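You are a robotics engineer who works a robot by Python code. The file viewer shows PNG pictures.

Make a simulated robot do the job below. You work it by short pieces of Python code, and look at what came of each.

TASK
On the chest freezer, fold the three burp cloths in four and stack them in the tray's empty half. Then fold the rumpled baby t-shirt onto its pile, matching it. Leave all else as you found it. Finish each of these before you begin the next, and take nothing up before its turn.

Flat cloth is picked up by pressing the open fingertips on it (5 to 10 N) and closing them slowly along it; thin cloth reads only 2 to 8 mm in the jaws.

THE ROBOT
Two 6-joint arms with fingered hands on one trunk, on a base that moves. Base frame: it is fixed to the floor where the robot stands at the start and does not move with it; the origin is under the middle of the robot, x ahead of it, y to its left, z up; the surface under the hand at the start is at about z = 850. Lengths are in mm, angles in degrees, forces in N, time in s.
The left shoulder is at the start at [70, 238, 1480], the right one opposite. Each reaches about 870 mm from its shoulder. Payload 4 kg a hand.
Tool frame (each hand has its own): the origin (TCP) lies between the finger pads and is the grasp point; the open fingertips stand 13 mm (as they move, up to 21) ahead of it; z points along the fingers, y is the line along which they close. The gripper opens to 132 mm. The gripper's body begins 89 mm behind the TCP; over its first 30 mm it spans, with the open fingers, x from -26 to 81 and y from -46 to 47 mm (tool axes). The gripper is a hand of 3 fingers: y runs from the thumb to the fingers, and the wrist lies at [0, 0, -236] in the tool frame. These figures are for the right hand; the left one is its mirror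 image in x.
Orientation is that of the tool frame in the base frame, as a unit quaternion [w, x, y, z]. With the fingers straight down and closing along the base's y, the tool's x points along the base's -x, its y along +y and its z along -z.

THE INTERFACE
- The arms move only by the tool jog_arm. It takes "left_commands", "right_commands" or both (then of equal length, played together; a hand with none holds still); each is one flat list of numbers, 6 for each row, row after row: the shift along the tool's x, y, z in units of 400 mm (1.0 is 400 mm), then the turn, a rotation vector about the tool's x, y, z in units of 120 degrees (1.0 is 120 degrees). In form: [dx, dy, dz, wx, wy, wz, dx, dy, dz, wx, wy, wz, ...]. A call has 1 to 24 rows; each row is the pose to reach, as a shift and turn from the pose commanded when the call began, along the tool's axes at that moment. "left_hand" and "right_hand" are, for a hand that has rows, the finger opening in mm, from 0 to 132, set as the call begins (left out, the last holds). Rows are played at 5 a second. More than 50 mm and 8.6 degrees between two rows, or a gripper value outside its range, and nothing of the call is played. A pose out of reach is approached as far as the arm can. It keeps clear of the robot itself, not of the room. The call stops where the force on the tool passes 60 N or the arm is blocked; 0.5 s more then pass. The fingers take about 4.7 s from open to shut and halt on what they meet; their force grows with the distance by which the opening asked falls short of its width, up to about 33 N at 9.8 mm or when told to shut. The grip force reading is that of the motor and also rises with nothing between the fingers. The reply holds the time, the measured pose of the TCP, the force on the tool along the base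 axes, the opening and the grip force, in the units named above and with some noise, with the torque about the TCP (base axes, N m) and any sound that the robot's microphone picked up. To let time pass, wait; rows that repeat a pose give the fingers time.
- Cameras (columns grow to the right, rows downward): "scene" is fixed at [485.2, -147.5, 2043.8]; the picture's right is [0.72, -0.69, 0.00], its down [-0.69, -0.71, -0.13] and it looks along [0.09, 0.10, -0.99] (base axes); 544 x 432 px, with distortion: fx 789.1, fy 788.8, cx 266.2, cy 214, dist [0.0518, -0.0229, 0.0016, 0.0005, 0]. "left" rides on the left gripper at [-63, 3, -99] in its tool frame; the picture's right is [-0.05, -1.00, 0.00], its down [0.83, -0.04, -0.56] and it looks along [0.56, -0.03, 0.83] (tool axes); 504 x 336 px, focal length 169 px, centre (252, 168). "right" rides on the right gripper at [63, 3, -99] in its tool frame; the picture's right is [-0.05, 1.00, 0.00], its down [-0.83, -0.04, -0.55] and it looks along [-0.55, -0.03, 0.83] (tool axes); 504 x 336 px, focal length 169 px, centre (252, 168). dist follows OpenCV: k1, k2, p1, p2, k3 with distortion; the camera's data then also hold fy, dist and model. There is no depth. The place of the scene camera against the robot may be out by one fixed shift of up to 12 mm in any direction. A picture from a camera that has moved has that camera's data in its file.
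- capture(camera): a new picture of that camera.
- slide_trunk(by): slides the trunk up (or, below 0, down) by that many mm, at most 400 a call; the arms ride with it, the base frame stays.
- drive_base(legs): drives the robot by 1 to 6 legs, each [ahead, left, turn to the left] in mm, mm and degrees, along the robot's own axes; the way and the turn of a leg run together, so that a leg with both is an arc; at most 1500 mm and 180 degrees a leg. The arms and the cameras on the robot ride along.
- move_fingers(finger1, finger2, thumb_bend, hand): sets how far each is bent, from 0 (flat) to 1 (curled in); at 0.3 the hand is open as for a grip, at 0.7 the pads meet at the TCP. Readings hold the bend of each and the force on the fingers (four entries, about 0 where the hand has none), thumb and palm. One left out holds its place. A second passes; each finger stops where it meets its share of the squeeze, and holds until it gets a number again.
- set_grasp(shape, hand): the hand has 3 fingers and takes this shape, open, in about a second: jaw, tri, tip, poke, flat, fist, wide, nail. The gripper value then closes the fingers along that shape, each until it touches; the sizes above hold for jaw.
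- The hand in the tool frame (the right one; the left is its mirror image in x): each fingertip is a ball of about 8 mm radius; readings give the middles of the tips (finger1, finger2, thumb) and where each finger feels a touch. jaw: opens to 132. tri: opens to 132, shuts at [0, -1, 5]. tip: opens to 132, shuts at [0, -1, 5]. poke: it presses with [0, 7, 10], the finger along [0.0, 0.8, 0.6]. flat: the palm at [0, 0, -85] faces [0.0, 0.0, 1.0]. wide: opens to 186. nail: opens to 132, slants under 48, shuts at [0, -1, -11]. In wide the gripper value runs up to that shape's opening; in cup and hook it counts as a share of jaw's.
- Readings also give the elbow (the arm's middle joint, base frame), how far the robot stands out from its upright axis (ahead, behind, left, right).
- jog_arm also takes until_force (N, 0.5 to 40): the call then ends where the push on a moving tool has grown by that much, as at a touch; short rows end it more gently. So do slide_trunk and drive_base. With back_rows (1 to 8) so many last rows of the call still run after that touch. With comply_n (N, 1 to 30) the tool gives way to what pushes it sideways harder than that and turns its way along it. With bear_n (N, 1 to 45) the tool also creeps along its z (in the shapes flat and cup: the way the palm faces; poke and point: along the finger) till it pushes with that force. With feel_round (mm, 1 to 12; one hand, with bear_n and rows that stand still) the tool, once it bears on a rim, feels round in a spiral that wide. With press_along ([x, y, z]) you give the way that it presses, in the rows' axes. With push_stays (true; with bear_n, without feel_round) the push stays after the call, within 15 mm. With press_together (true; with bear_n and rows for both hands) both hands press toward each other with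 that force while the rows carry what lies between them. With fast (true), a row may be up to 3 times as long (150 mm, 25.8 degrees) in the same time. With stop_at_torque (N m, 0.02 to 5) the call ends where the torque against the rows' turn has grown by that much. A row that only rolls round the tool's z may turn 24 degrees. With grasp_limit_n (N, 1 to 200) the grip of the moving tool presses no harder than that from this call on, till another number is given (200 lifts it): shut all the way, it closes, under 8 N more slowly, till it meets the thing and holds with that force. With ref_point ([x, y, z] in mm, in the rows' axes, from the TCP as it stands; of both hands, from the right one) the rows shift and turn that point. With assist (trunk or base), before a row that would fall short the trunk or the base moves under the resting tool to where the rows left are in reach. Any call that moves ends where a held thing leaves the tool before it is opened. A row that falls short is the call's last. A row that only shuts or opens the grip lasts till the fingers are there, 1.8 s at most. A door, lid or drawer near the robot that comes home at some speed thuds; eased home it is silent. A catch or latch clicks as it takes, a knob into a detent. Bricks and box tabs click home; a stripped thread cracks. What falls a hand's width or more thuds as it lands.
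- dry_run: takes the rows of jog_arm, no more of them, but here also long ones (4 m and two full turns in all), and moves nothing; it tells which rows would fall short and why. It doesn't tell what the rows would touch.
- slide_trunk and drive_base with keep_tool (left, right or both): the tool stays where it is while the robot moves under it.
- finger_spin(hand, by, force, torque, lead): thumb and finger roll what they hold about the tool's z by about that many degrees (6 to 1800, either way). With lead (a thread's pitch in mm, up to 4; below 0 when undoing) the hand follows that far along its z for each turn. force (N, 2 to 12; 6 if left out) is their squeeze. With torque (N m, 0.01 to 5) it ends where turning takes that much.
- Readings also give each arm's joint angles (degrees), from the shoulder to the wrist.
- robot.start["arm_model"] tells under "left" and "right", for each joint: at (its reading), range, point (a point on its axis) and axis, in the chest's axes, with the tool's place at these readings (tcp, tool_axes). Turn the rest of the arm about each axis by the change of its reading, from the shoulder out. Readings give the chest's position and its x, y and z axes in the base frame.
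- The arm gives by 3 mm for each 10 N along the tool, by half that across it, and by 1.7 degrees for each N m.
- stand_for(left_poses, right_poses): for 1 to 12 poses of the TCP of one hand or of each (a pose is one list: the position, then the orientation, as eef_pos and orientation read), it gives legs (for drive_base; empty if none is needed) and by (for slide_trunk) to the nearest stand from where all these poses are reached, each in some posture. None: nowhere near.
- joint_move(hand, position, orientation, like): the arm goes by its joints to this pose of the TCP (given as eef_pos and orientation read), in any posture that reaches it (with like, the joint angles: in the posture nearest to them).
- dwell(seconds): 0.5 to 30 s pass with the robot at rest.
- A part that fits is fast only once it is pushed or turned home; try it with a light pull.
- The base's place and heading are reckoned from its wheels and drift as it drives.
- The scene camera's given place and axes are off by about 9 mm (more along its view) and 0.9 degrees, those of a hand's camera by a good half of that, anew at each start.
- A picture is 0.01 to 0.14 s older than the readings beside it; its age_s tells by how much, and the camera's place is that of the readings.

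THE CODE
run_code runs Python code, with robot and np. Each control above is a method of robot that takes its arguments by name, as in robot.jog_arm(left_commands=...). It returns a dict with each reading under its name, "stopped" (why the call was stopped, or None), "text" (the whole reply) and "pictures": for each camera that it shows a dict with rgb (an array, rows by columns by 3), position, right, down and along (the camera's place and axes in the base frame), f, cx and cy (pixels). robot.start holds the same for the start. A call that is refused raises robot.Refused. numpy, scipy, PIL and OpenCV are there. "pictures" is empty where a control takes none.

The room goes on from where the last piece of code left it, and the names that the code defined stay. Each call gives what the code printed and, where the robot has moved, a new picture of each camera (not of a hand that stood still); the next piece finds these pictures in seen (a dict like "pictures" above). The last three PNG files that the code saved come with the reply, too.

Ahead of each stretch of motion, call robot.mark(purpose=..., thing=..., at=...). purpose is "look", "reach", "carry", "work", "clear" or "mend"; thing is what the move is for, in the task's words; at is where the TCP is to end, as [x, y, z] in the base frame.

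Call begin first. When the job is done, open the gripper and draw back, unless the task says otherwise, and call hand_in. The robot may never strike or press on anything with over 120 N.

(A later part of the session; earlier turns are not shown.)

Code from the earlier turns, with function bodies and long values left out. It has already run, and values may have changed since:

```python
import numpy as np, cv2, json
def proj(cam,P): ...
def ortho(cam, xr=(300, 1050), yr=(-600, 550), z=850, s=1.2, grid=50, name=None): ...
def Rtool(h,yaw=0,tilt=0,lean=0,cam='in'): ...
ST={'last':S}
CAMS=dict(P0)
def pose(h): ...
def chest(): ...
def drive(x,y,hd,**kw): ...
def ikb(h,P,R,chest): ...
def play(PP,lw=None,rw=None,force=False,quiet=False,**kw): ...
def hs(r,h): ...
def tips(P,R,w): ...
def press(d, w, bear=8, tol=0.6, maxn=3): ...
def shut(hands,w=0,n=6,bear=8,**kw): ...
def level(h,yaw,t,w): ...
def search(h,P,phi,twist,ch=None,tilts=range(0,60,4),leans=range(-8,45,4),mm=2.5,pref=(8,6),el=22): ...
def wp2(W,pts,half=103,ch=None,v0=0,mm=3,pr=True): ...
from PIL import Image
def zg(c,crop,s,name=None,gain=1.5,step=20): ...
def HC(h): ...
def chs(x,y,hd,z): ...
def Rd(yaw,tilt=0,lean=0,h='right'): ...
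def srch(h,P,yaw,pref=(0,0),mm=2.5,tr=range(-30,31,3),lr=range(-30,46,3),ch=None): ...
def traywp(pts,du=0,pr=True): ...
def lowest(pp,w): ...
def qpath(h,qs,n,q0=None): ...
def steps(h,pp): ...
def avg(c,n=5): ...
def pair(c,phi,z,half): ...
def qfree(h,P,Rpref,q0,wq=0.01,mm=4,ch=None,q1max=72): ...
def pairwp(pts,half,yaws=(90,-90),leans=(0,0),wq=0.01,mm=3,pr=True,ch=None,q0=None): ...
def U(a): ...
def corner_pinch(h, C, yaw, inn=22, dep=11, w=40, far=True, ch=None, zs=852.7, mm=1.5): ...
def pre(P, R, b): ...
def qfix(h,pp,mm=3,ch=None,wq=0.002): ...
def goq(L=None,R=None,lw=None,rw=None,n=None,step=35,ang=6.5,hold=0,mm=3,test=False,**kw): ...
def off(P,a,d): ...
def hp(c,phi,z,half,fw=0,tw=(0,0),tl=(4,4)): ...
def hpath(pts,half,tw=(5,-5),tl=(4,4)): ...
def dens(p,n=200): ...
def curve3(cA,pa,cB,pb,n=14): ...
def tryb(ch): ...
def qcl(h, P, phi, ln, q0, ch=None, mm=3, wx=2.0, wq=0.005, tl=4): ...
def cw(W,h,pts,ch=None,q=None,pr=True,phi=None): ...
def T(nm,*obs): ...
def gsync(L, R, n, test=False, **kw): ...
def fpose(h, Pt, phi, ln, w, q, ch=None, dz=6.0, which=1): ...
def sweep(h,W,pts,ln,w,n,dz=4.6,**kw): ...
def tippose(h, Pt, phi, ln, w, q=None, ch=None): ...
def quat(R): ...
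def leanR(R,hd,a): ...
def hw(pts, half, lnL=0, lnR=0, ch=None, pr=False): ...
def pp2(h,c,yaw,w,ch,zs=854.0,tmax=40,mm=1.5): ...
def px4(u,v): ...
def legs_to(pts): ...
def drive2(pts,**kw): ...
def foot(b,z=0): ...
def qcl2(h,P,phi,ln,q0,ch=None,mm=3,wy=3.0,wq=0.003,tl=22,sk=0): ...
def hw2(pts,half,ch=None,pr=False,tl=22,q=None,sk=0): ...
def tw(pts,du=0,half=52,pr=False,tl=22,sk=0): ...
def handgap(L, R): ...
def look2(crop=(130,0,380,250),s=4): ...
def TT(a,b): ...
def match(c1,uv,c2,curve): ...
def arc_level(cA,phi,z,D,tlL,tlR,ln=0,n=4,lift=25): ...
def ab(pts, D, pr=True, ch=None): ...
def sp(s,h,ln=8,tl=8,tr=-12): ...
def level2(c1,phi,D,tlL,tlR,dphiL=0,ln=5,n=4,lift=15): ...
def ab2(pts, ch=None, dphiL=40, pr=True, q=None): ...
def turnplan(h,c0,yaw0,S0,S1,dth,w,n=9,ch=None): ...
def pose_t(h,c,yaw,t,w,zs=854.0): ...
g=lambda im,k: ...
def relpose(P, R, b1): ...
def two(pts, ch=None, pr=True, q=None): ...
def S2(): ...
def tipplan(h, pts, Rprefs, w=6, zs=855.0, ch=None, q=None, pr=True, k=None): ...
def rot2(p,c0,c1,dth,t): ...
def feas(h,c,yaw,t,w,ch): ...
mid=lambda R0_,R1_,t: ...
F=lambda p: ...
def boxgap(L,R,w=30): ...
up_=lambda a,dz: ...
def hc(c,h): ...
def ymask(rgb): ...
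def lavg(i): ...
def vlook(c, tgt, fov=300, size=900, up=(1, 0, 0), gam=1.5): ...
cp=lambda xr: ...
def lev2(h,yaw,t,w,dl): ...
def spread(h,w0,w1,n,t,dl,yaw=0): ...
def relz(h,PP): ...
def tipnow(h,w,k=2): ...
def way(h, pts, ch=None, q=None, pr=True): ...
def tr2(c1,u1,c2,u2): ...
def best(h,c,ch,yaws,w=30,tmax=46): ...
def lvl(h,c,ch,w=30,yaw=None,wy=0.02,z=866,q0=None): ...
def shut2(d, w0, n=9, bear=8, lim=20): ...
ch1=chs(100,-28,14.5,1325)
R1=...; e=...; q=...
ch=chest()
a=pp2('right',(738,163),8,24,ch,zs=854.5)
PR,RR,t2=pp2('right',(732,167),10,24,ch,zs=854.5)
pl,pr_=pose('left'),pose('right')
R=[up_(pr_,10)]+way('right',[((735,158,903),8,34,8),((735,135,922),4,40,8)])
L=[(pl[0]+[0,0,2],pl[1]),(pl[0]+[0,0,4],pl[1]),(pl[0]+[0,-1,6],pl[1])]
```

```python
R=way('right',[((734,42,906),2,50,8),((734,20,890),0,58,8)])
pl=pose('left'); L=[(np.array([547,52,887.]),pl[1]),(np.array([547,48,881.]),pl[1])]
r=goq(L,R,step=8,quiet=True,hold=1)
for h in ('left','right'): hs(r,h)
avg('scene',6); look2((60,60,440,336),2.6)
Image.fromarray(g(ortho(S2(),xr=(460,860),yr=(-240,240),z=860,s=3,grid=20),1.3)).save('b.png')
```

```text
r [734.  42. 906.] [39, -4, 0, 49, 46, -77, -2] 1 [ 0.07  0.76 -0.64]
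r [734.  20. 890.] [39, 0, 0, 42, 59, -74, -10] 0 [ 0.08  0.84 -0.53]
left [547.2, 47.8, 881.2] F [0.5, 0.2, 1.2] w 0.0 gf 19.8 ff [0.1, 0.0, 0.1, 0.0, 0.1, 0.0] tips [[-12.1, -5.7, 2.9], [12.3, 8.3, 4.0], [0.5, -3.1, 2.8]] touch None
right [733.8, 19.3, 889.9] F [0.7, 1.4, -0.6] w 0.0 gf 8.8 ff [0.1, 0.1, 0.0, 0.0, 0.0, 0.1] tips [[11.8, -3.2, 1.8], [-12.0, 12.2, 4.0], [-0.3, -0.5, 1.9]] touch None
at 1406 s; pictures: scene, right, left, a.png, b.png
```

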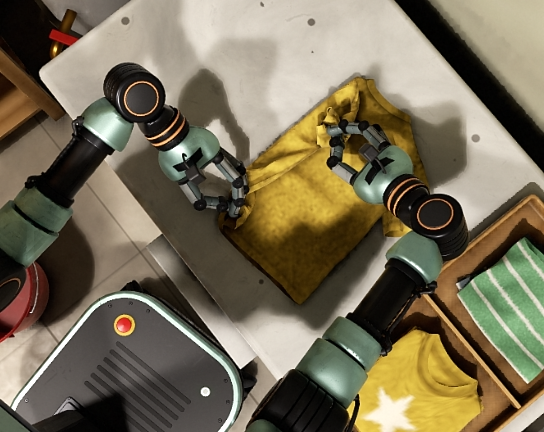

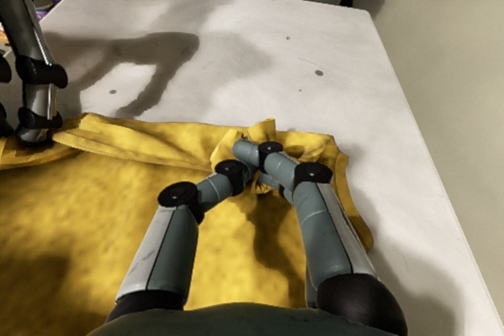

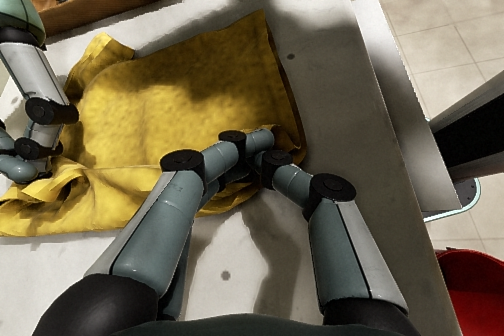

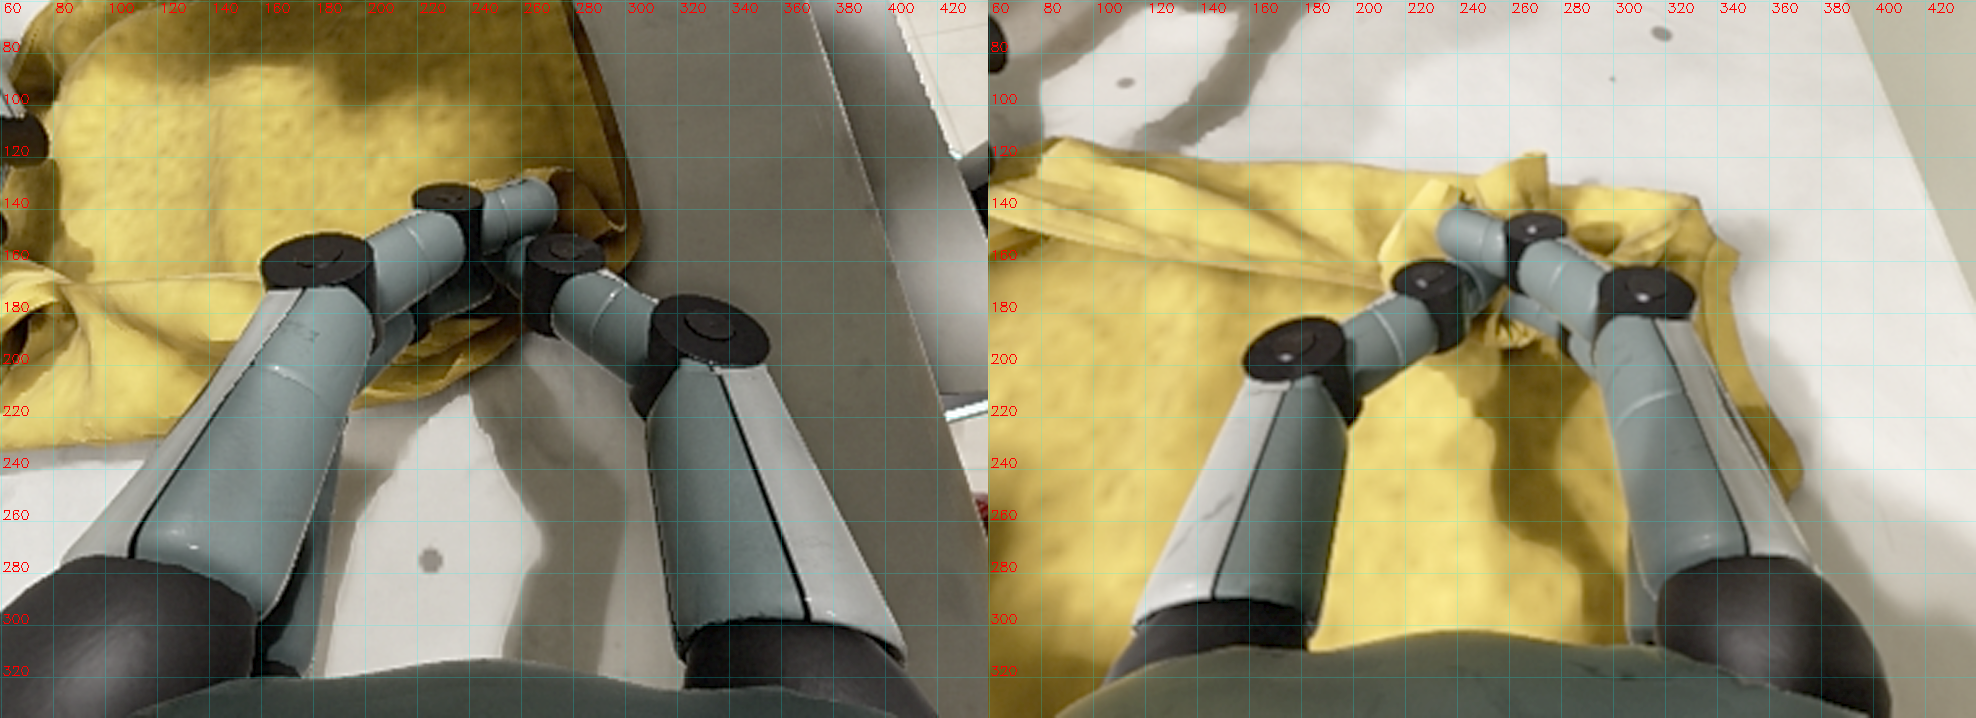

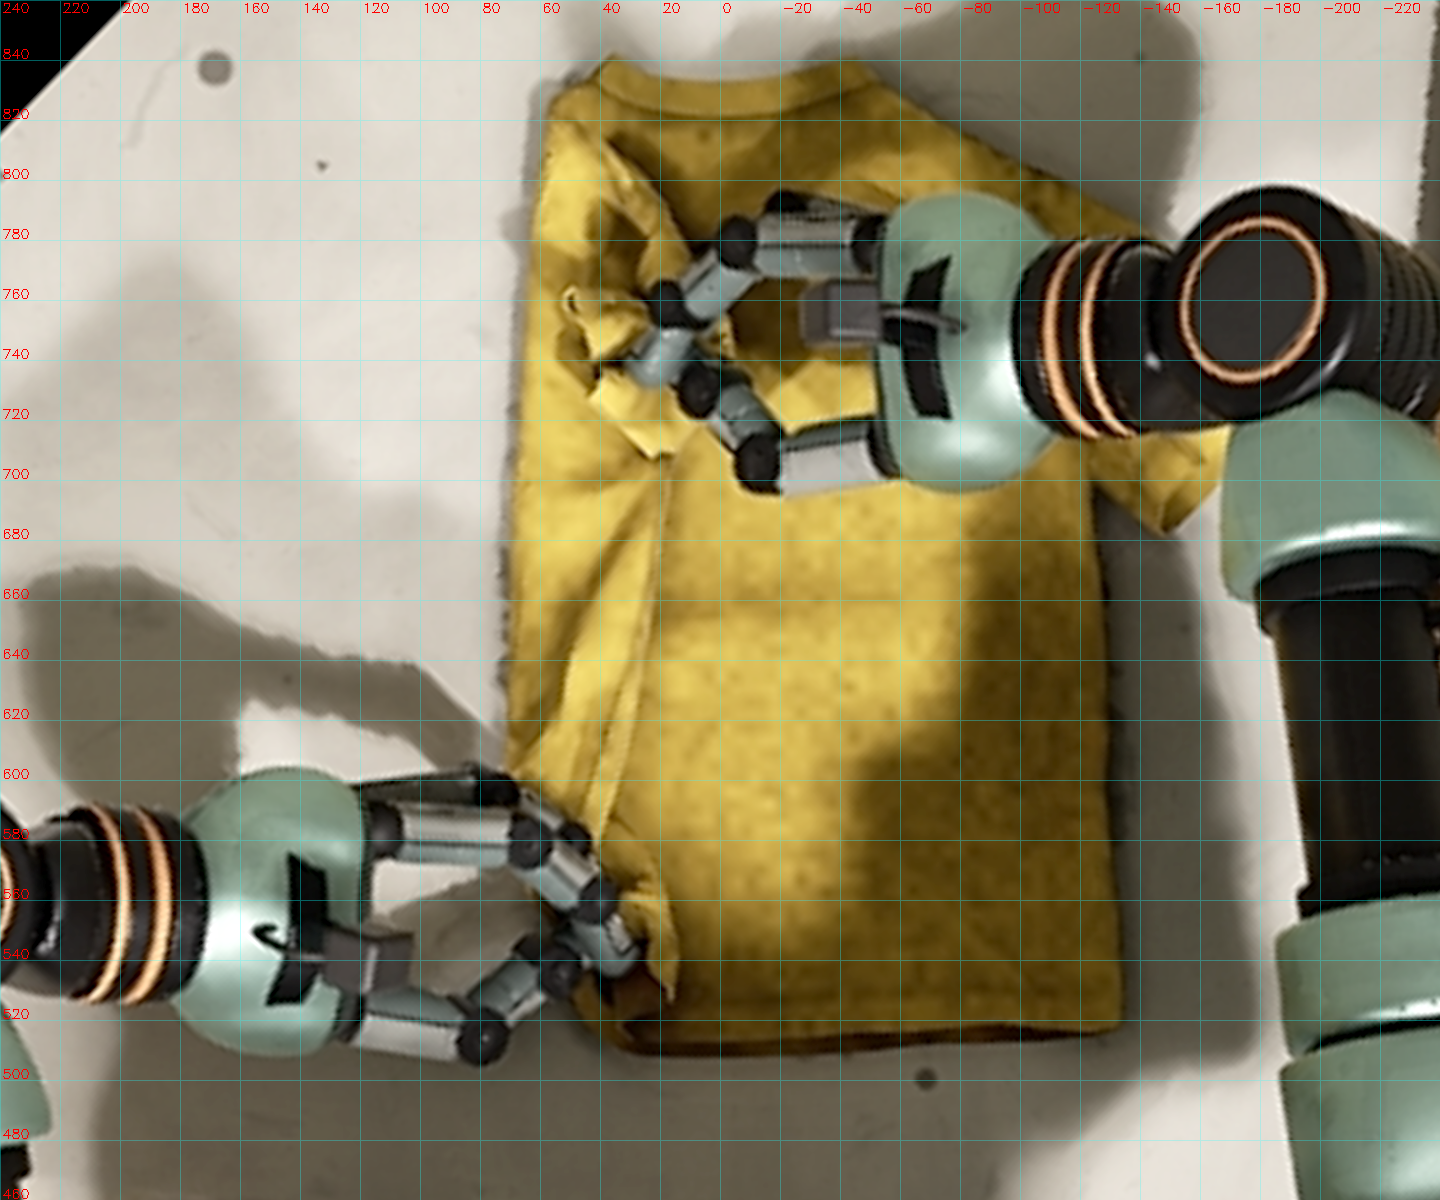

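```python
pl,pr_=pose('left'),pose('right')
R=[(np.array([740,23,882.]),pr_[1]),(np.array([743,25,877.]),pr_[1])]
L=[(np.array([545,46,885.]),pl[1]),(np.array([543,44,888.]),pl[1])]
r=goq(L,R,n=3,quiet=True)
pl,pr_=pose('left'),pose('right')
robot.mark(purpose='clear',thing='baby t-shirt',at=[740.,-20.,935.])
r=play({'left':[pl]*5,'right':[pr_]*5},lw=30,rw=30,quiet=True)
avg('scene',4); im1=g(ortho(S2(),xr=(480,860),yr=(-60,140),z=860,s=3,grid=20),1.3)
L=[(pl[0]+[0,8,14],pl[1]),(pl[0]+[0,30,50],pl[1])]+way('left',[((565,120,960),0,36,10)])
R=[(pr_[0]+[0,-8,14],pr_[1]),(pr_[0]+[0,-30,50],pr_[1])]+way('right',[((680,-90,960),0,36,10)])
r=goq(L,R,step=22,quiet=True)
avg('scene',6); avg('left',6); avg('right',6)
Image.fromarray(np.hstack([im1,g(ortho(S2(),xr=(480,860),yr=(-220,160),z=860,s=3,grid=20),1.3)])).save('b.png')
Image.fromarray(np.hstack([zg(CAMS['left'],(60,0,380,220),3,None,1.5),zg(CAMS['right'],(100,0,420,220),3,None,1.7)])).save('a.png')
```

```text
l [565. 120. 960.] [16, -3, 0, 102, 37, -109, 5] 0 [ 0.14 -0.59 -0.8 ]
r [680. -90. 960.] [24, 6, 0, 89, 42, -97, 14] 1 [ 0.13  0.6  -0.79]
at 1411 s; pictures: scene, right, left, b.png, a.png
```

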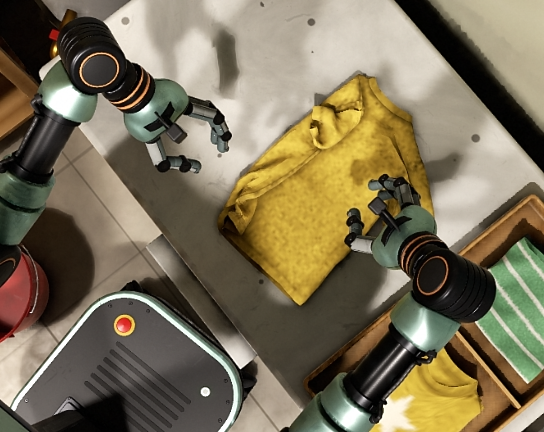

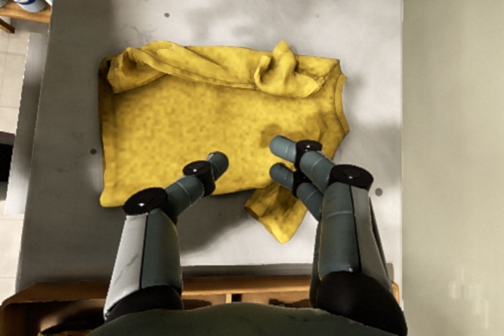

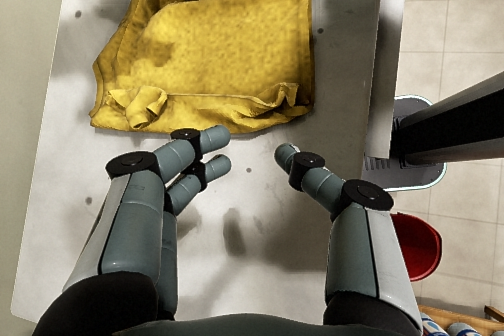

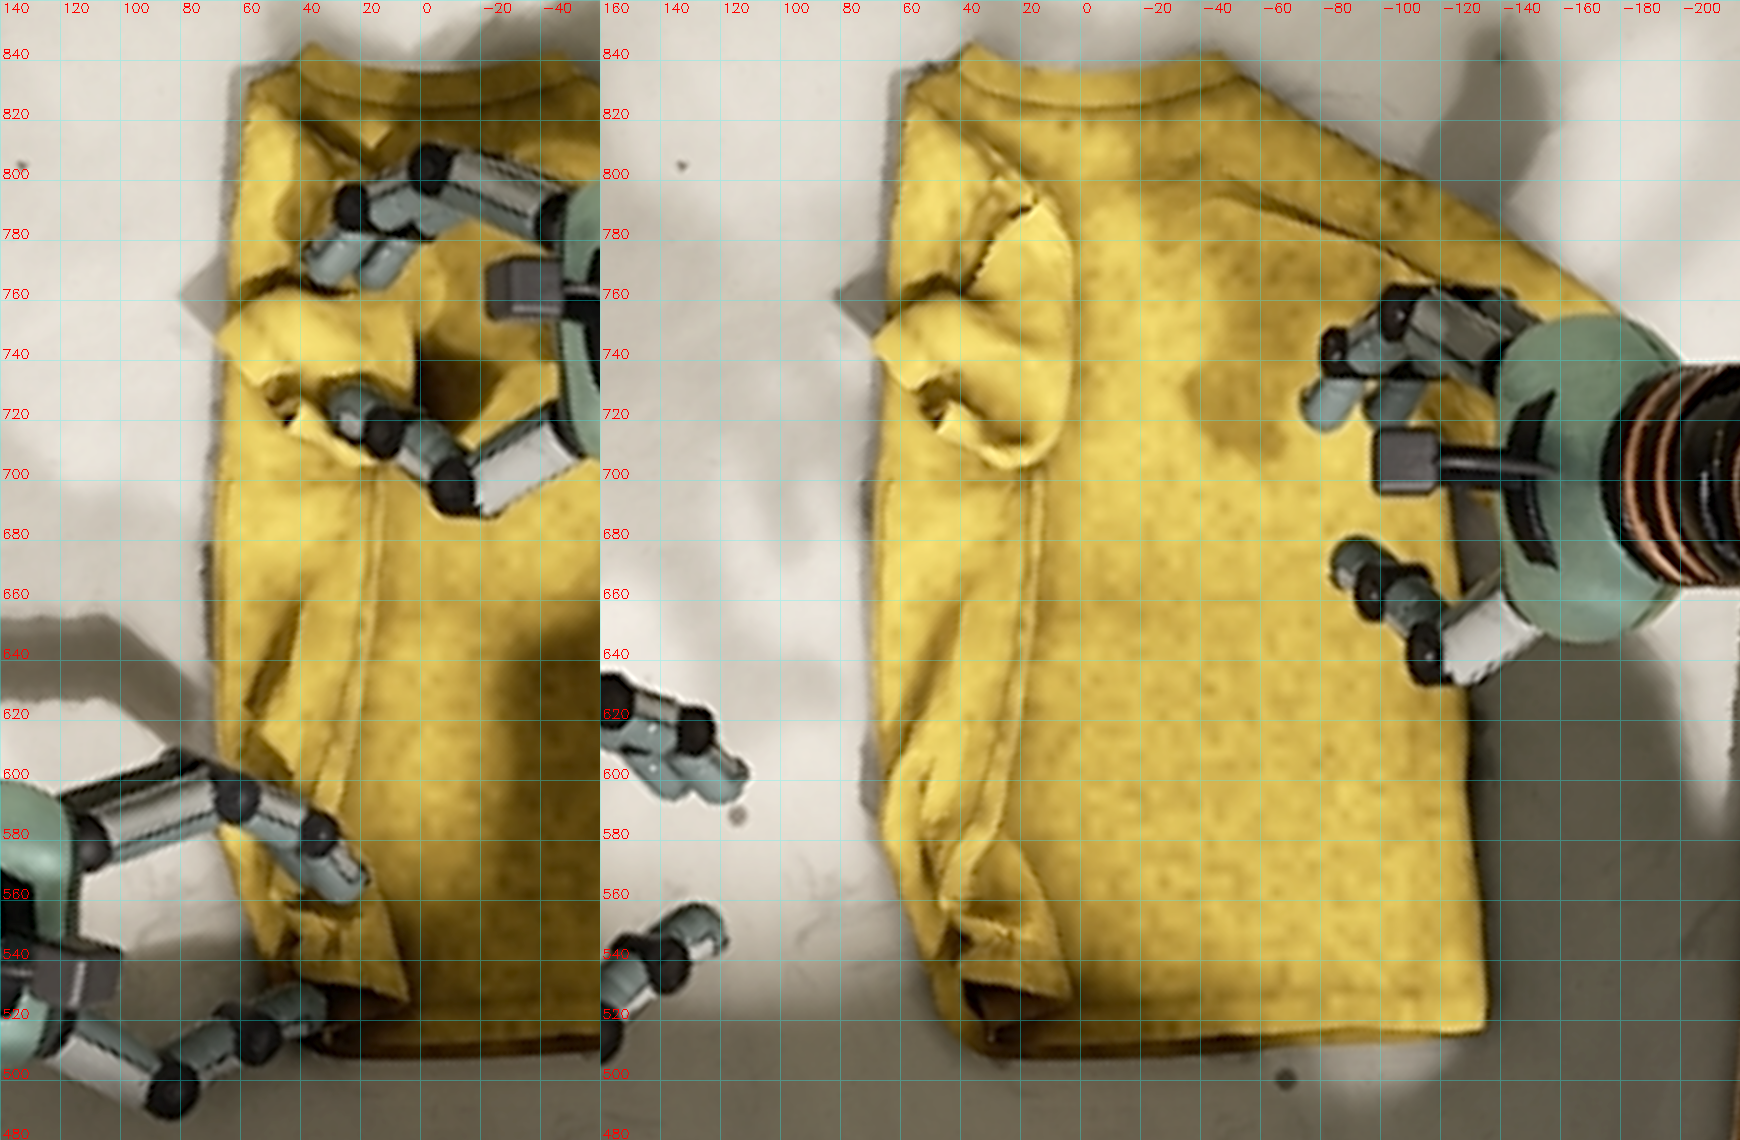

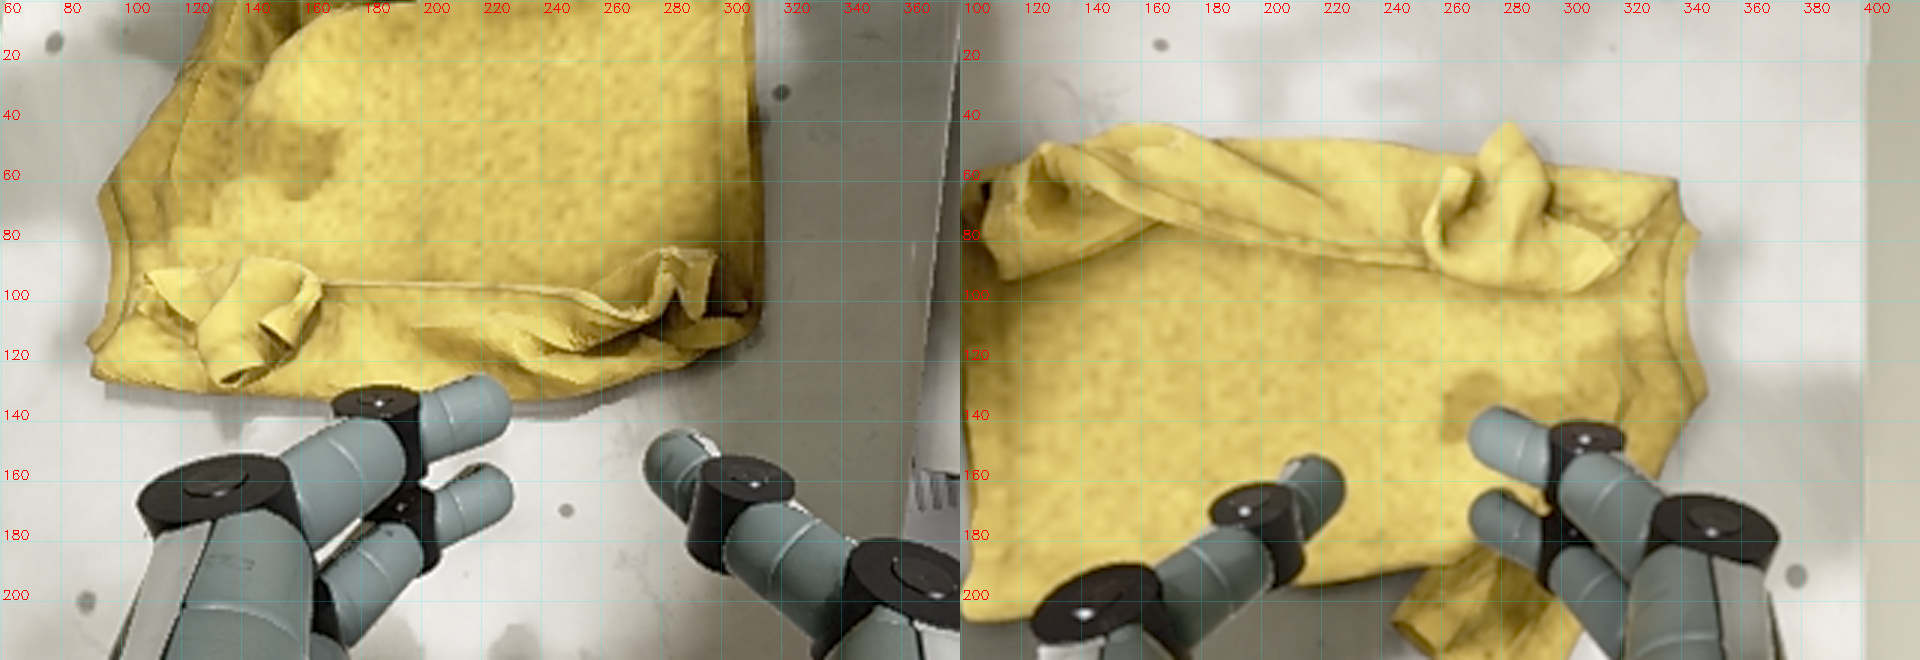

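```python
def so(x,y,z=860): return tuple(proj(S2(),np.array([x,y,z],float)))
print('sleeve tip',tr2(HC('left'),(137,128),HC('right'),(282,40)),tr2(S2(),so(745,69),HC('right'),(282,40)))
print('sleeve low corner',tr2(HC('left'),(153,112),HC('right'),(265,56)),tr2(S2(),so(718,48),HC('right'),(265,56)))
print('sleeve bulge',tr2(S2(),so(792,15),HC('right'),(314,76)))
print('hem tip',tr2(HC('left'),(274,106),HC('right'),(128,48)),tr2(S2(),so(557,44),HC('right'),(128,48)))
print('hem corner',tr2(HC('left'),(293,106),HC('right'),(109,66)),tr2(S2(),so(535,40),HC('right'),(109,66)))
print('hem bulge',tr2(HC('left'),(297,84),HC('right'),(114,92)))
print('ridge',tr2(S2(),so(600,66),HC('right'),(165,42)))
Image.fromarray(np.vstack([zg(CAMS['right'],(90,25,350,115),7,None,1.7,10),zg(CAMS['left'],(70,65,330,145),7,None,1.5,10)])).save('a.png')
```

```text
sleeve tip (array([739.,  76., 875.]), np.float64(0.7)) (array([736.,  65., 886.]), np.float64(4.8))
sleeve low corner (array([716.,  54., 874.]), np.float64(1.6)) (array([712.,  44., 885.]), np.float64(0.5))
sleeve bulge (array([776.,  15., 893.]), np.float64(15.3))
hem tip (array([555.,  51., 876.]), np.float64(2.9)) (array([558.,  44., 882.]), np.float64(7.2))
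hem corner (array([528.,  42., 857.]), np.float64(5.0)) (array([533.,  37., 867.]), np.float64(4.9))
hem bulge (array([526.,  12., 851.]), np.float64(2.2))
ridge (array([597.,  63., 875.]), np.float64(2.9))
at 1411 s; pictures: a.png
```

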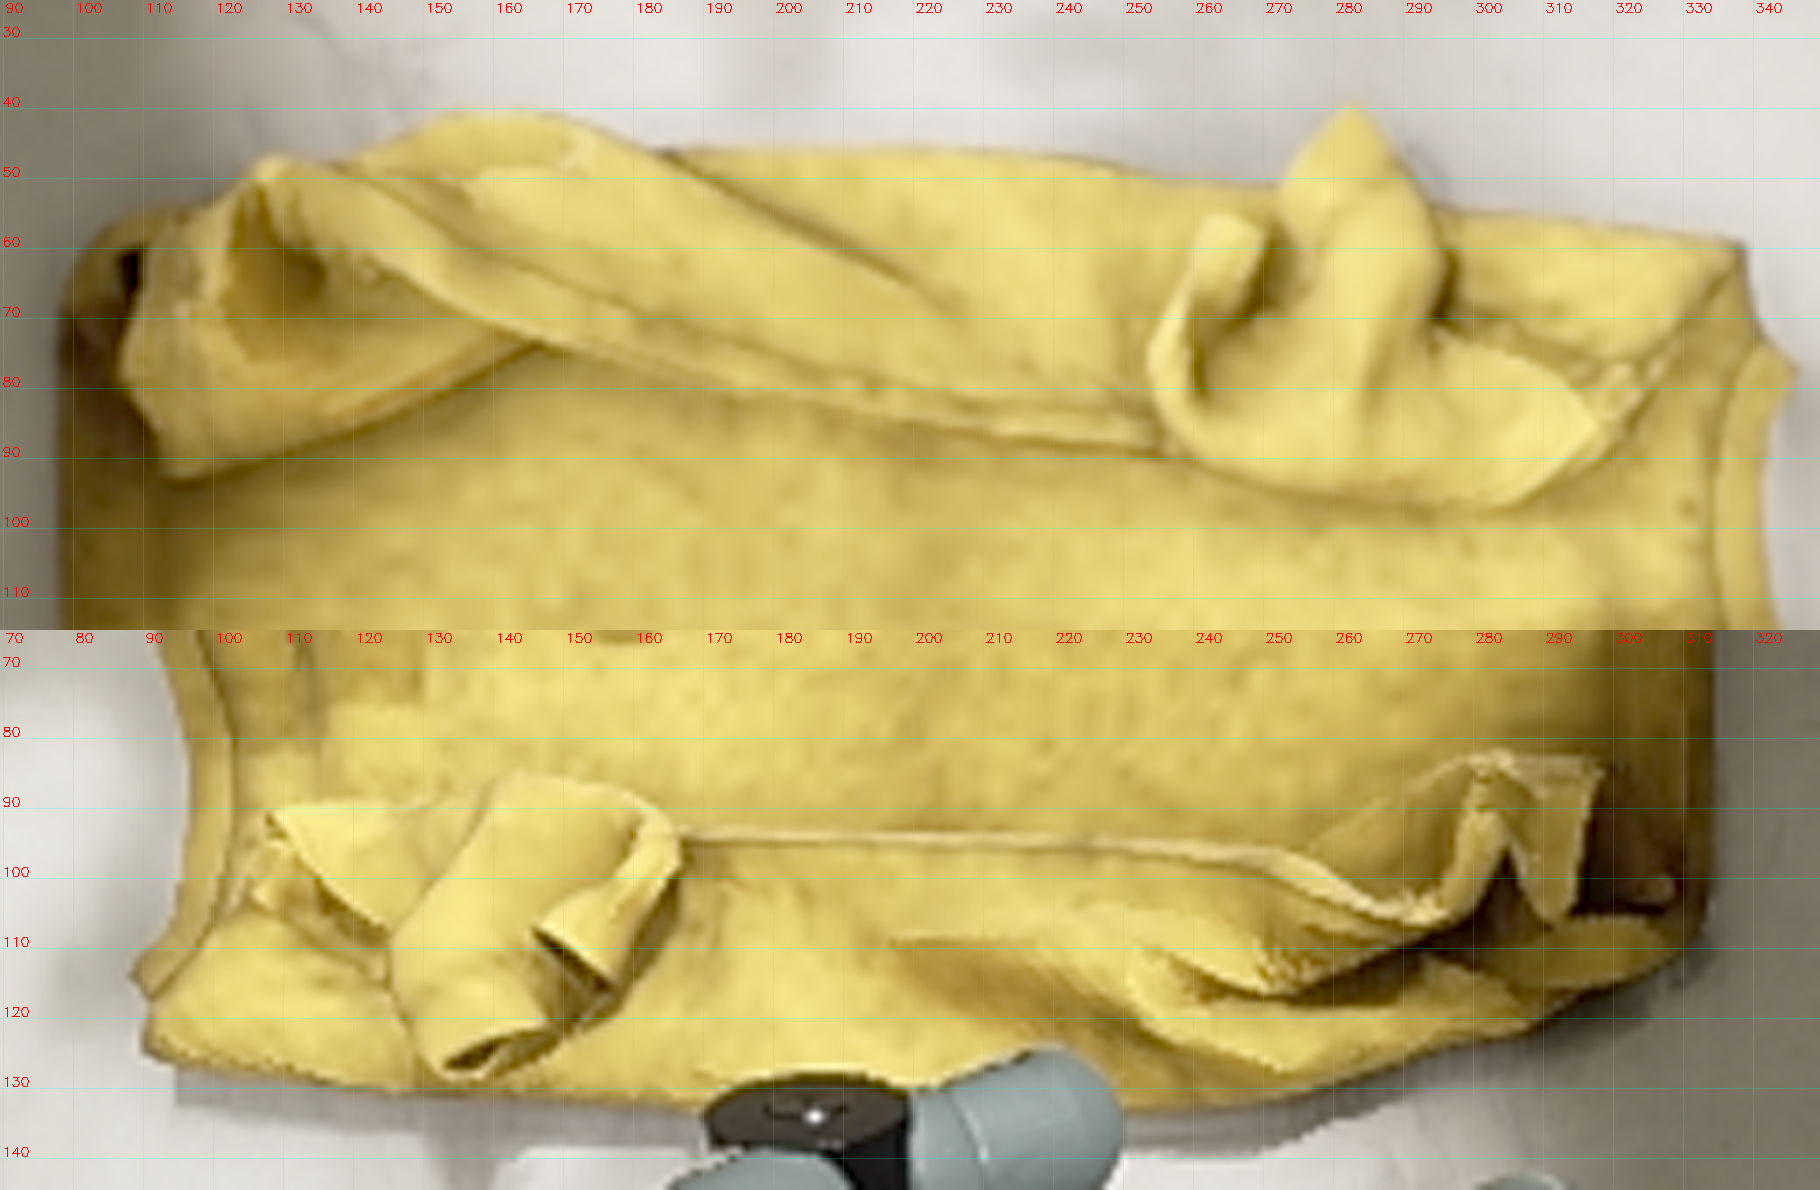

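```python
ch1=chs(98,-25,-9,1325)
for yw in (-90,90):
    print(yw); way('left',[((555,48,878),yw,0,0),((548,78,905),yw,0,0),((545,30,872),yw,0,0)],ch=ch1)
way('left',[((742,100,872),0,25,12),((742,30,885),0,25,12),((742,-50,878),0,30,12)],ch=ch1)
robot.mark(purpose='mend',thing='baby t-shirt: its left hem corner is bent back',at=[555.,48.,878.])
r=drive(98,-25,-9,keep_tool='left')
L=way('left',[((558,70,940),-55,8,0),((555,48,915),-90,0,0)])
r=goq(L,None,lw=26,step=25,ang=7.5,quiet=True)
avg('left',6); avg('scene',4); avg('right',4)
Image.fromarray(zg(CAMS['left'],(150,40,350,220),6,None,1.5,10)).save('a.png')
Image.fromarray(g(ortho(HC('left'),xr=(500,640),yr=(-20,110),z=874,s=7,grid=10),1.5)).save('b.png')
```

```text
-90
l [555.  48. 878.] [5, -6, 0, 107, 12, -111, -71] 17 [-0.03 -0.29 -0.96]
l [548.  78. 905.] [0, -6, 0, 119, 5, -111, -78] 14 [ 0.11 -0.21 -0.97]
l [545.  30. 872.] [5, -6, 0, 105, 17, -111, -74] 21 [-0.08 -0.36 -0.93]
90
l [555.  48. 878.] [5, -6, 0, 107, 12, -111, 102] 17 [-0.03 -0.29 -0.96]
l [548.  78. 905.] [0, -6, 0, 119, 5, -111, 102] 14 [ 0.11 -0.21 -0.97]
l [545.  30. 872.] [5, -6, 0, 105, 17, -111, 106] 21 [-0.08 -0.35 -0.93]
l [742. 100. 872.] [27, 10, 0, 73, 33, -85, 4] 0 [ 0.19 -0.42 -0.89]
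l [742.  30. 885.] [29, 1, 0, 73, 24, -86, 8] 0 [ 0.19 -0.43 -0.89]
l [742. -50. 878.] [31, -6, 0, 66, 22, -80, 8] 0 [ 0.18 -0.5  -0.85]
t 1414.6 stopped None
  left [564.3, 121.6, 960.9] F [0.1, -0.2, 0.3] w 29.4 gf 0.1 q [-2.6, 34.3, 0.0, 118.8, 65.2, -85.7, 26.4]
  right [647.1, -252.0, 960.2] F [0.6, 0.3, -1.0] w 29.8 gf 0.0 q [23.8, 6.6, 0.0, 90.6, 41.8, -97.7, 14.6]
[96.2, -23.9, -8.7] [100.3, -24.8, 1325.0]
l [558.  70. 940.] [3, -1, 0, 121, 19, -111, -35] 22 [ 0.15 -0.34 -0.93]
l [555.  48. 915.] [4, -6, 0, 115, 14, -111, -78] 20 [ 0.08 -0.33 -0.94]
at 1418 s; pictures: scene, right, left, a.png, b.png
```

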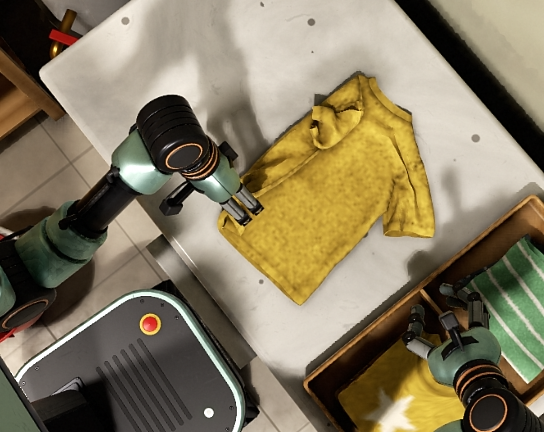

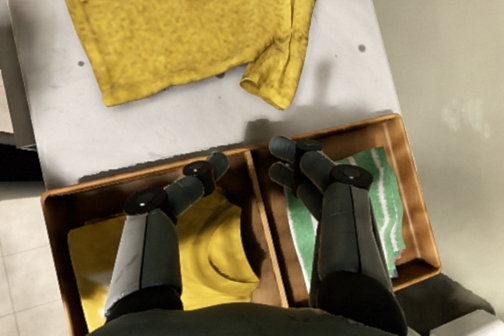

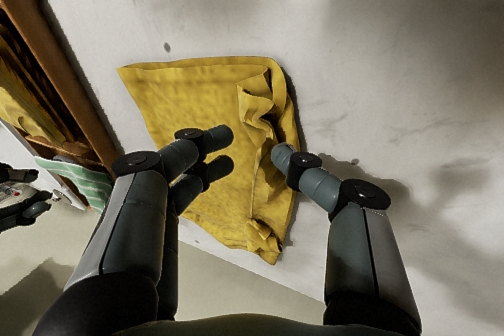

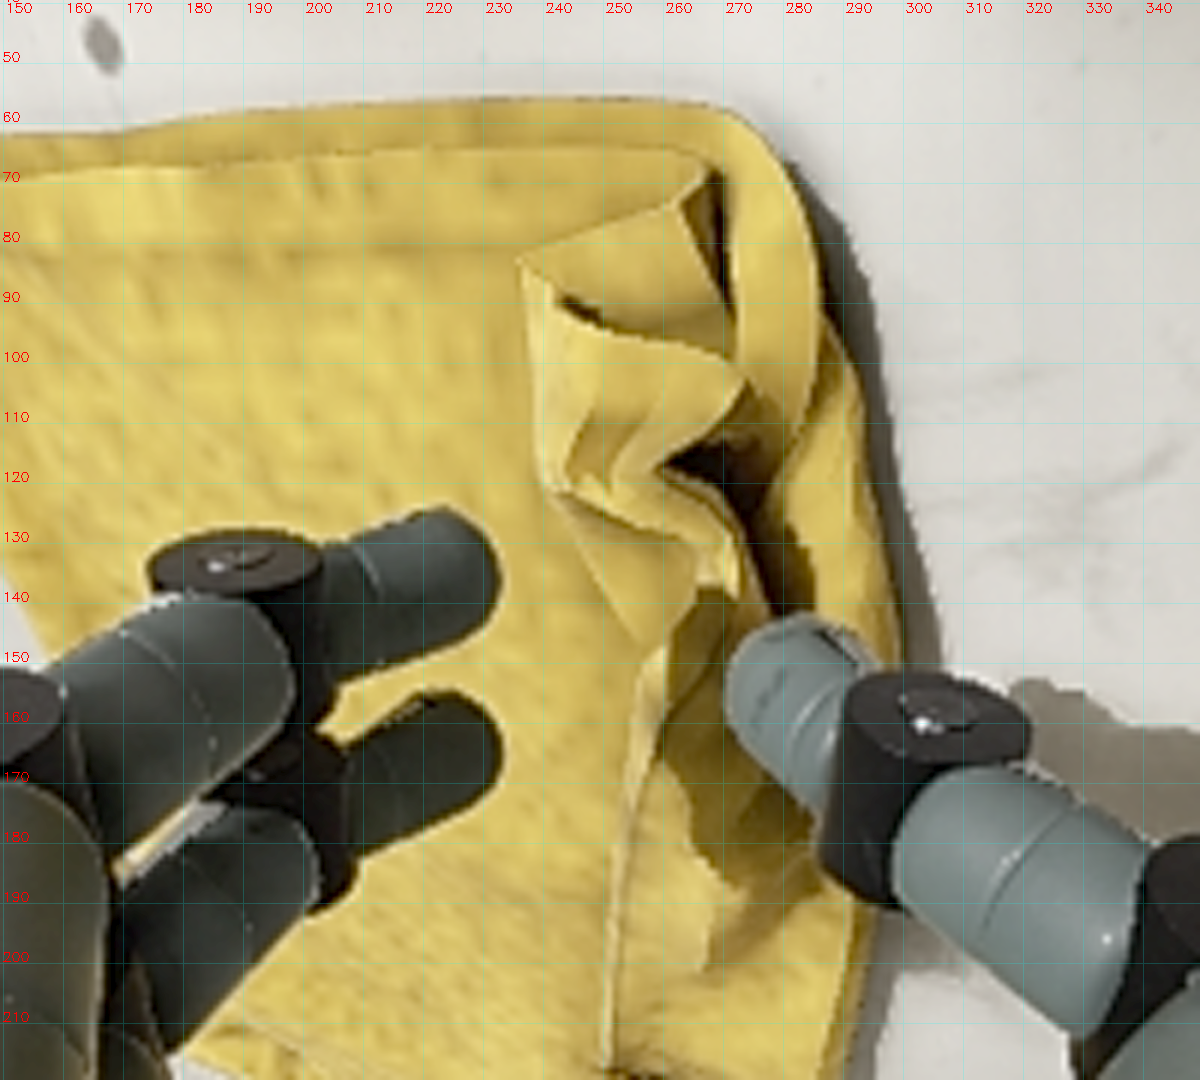

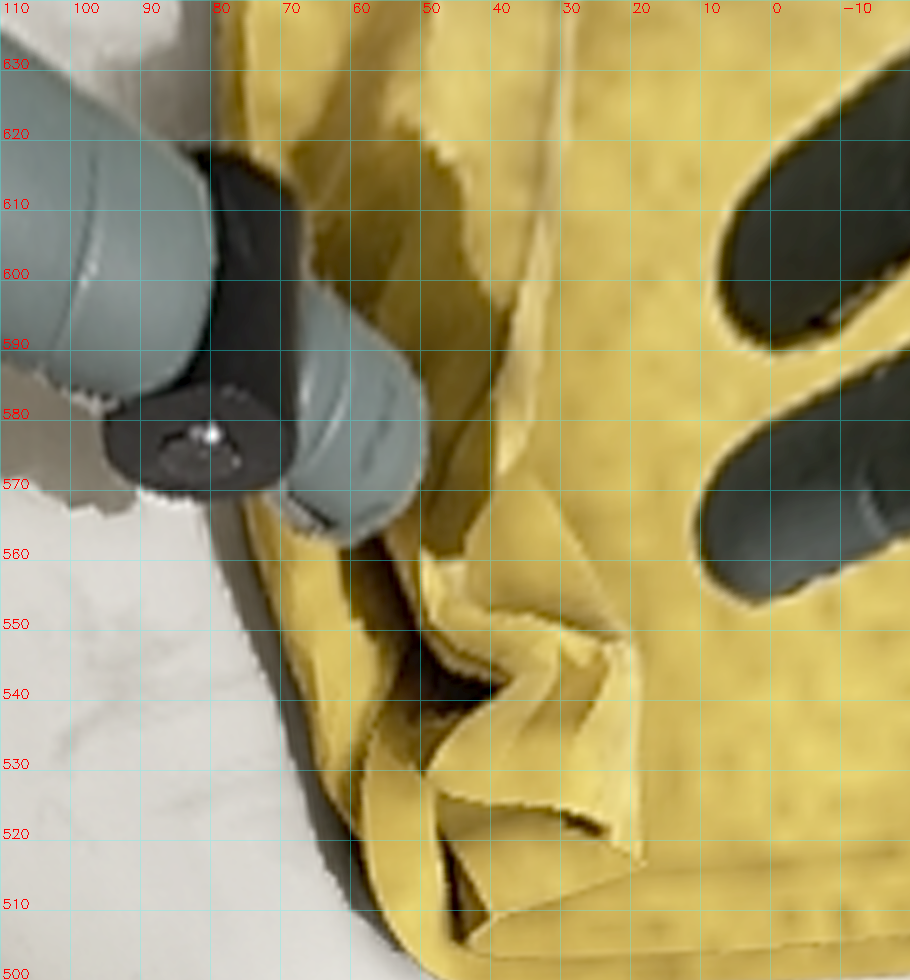

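```python
L=way('left',[((546,80,900),-90,0,0),((545,76,877),-90,0,0),((545,60,875),-90,0,0),((544,26,875),-90,0,0)])
for p in L: print(tips(*p,3).round())
robot.mark(purpose='mend',thing='baby t-shirt: brush its left hem corner flat',at=[544.,26.,875.])
r=goq(L[:2],None,lw=3,step=9,quiet=True,hold=1)
avg('left',4); im1=zg(CAMS['left'],(150,40,350,220),4.5,None,1.5,20)
r=goq(L[2:],None,step=7,quiet=True,hold=1); hs(r,'left')
avg('left',4); avg('right',4); avg('scene',4)
Image.fromarray(np.hstack([im1,zg(CAMS['left'],(150,40,350,220),4.5,None,1.5,20)])).save('a.png')
Image.fromarray(g(ortho(S2(),xr=(480,860),yr=(-160,140),z=860,s=3,grid=20),1.3)).save('b.png')
```

```text
l [546.  80. 900.] [1, -6, 0, 117, 5, -111, -84] 14 [ 0.09 -0.21 -0.97]
l [545.  76. 877.] [3, -6, 0, 111, 6, -111, -79] 11 [ 0.02 -0.2  -0.98]
l [545.  60. 875.] [4, -6, 0, 109, 10, -111, -79] 15 [-0.02 -0.26 -0.97]
l [544.  26. 875.] [6, -6, 0, 104, 18, -111, -74] 23 [-0.09 -0.38 -0.92]
[[557.  68. 898.]
 [534.  70. 896.]
 [547.  89. 894.]]
[[557.  65. 874.]
 [533.  65. 874.]
 [545.  85. 871.]]
[[557.  49. 872.]
 [533.  49. 873.]
 [545.  69. 868.]]
[[555.  15. 873.]
 [532.  15. 875.]
 [543.  34. 867.]]
left [544.0, 26.1, 874.5] F [0.1, 0.3, 0.7] w 3.2 gf 0.1 ff [0.0, 0.0, 0.0, 0.0, 0.0, 0.0] tips [[-11.4, 9.1, 5.0], [11.5, 9.0, 4.7], [0.0, -10.4, 3.9]] touch None
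at 1422 s; pictures: scene, left, a.png, b.png
```

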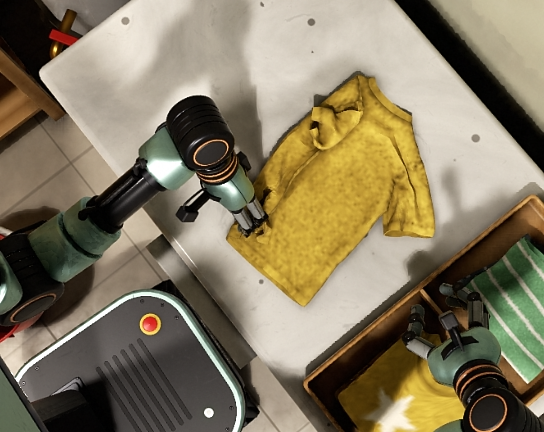

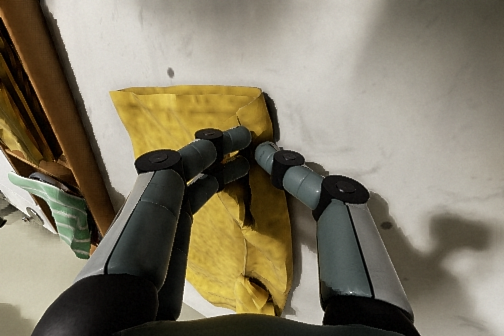

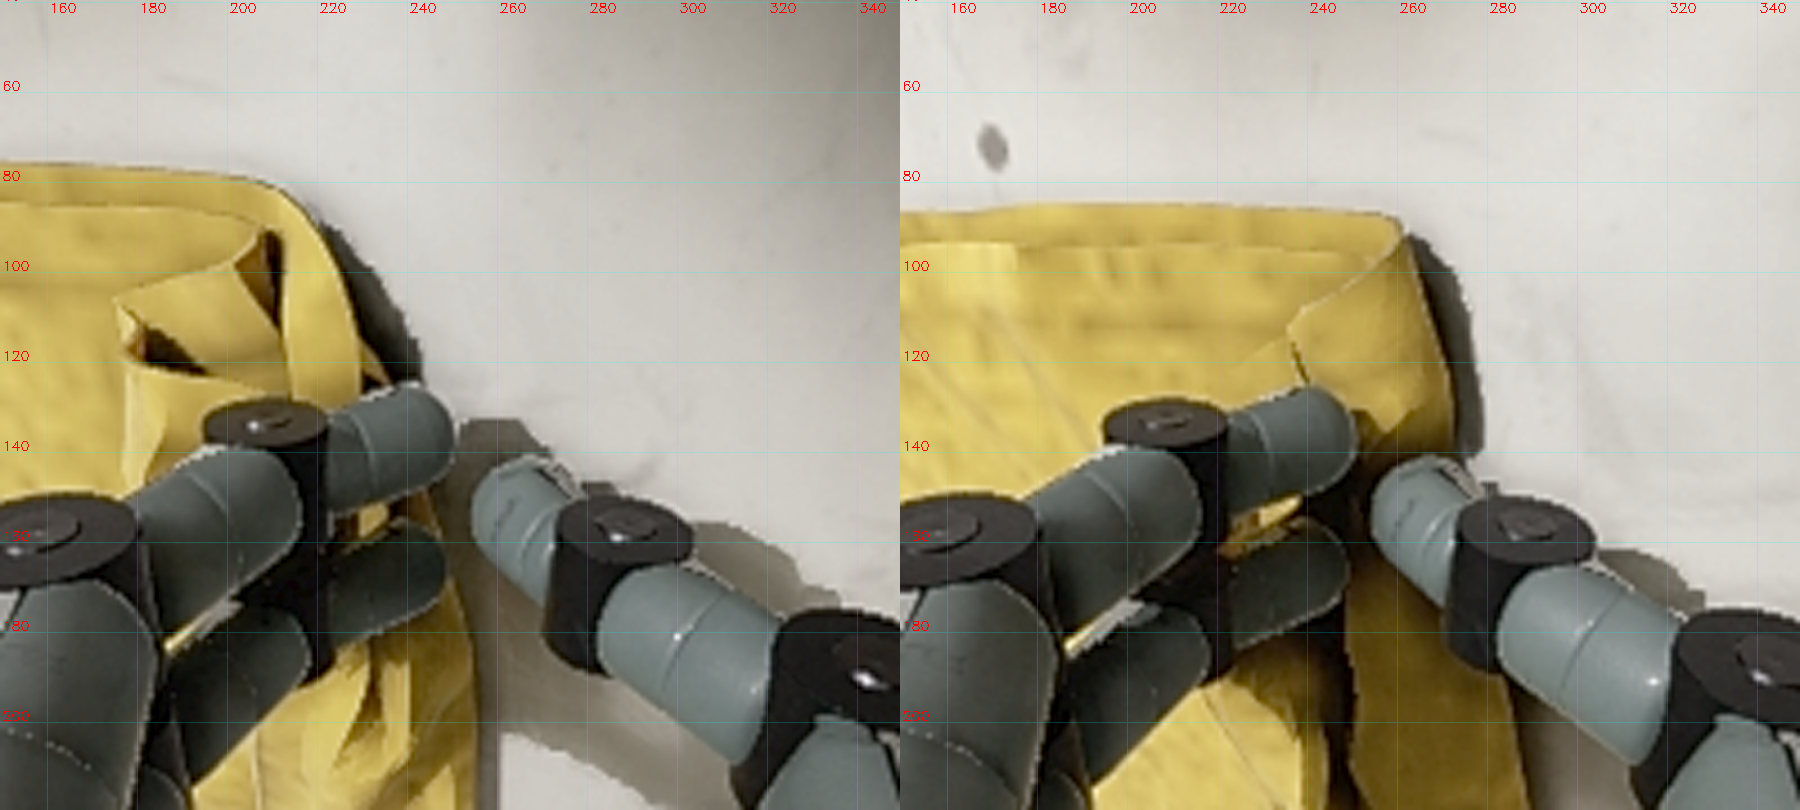

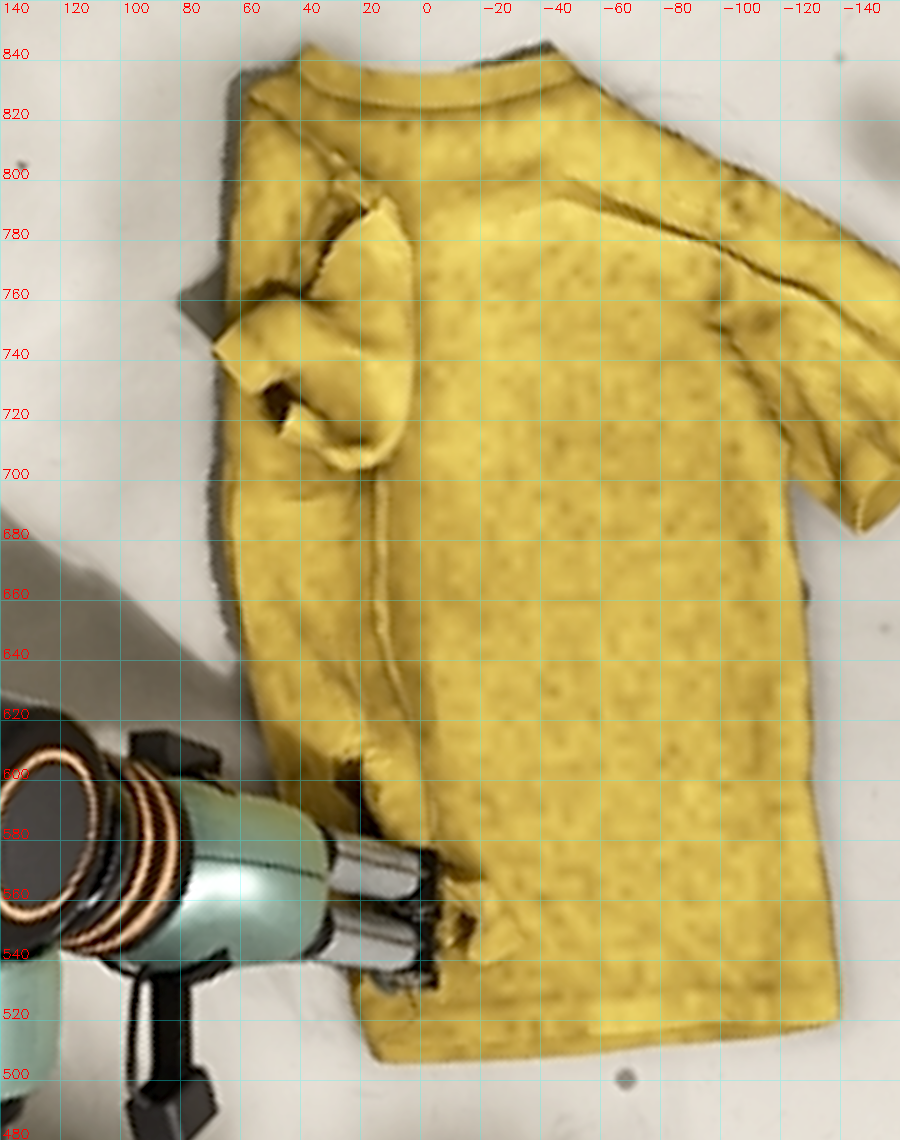

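```python
L=way('left',[((544,30,888),-90,0,0),((548,26,915),-90,0,0)],pr=False)
r=goq(L,None,lw=24,step=12,quiet=True)
avg('left',6); avg('right',6); avg('scene',6)
Image.fromarray(np.hstack([zg(CAMS['left'],(150,40,350,220),5,None,1.5,20),zg(CAMS['right'],(40,0,240,120),4,None,1.7,20)[:, :][np.clip(np.arange(900),0,479)]])).save('a.png')
Image.fromarray(np.hstack([g(ortho(HC('left'),xr=(490,650),yr=(-50,100),z=866,s=6,grid=10),1.5),g(ortho(S2(),xr=(490,650),yr=(-50,100),z=866,s=6,grid=10),1.4)])).save('b.png')
```

```text
at 1424 s; pictures: scene, left, a.png, b.png
```

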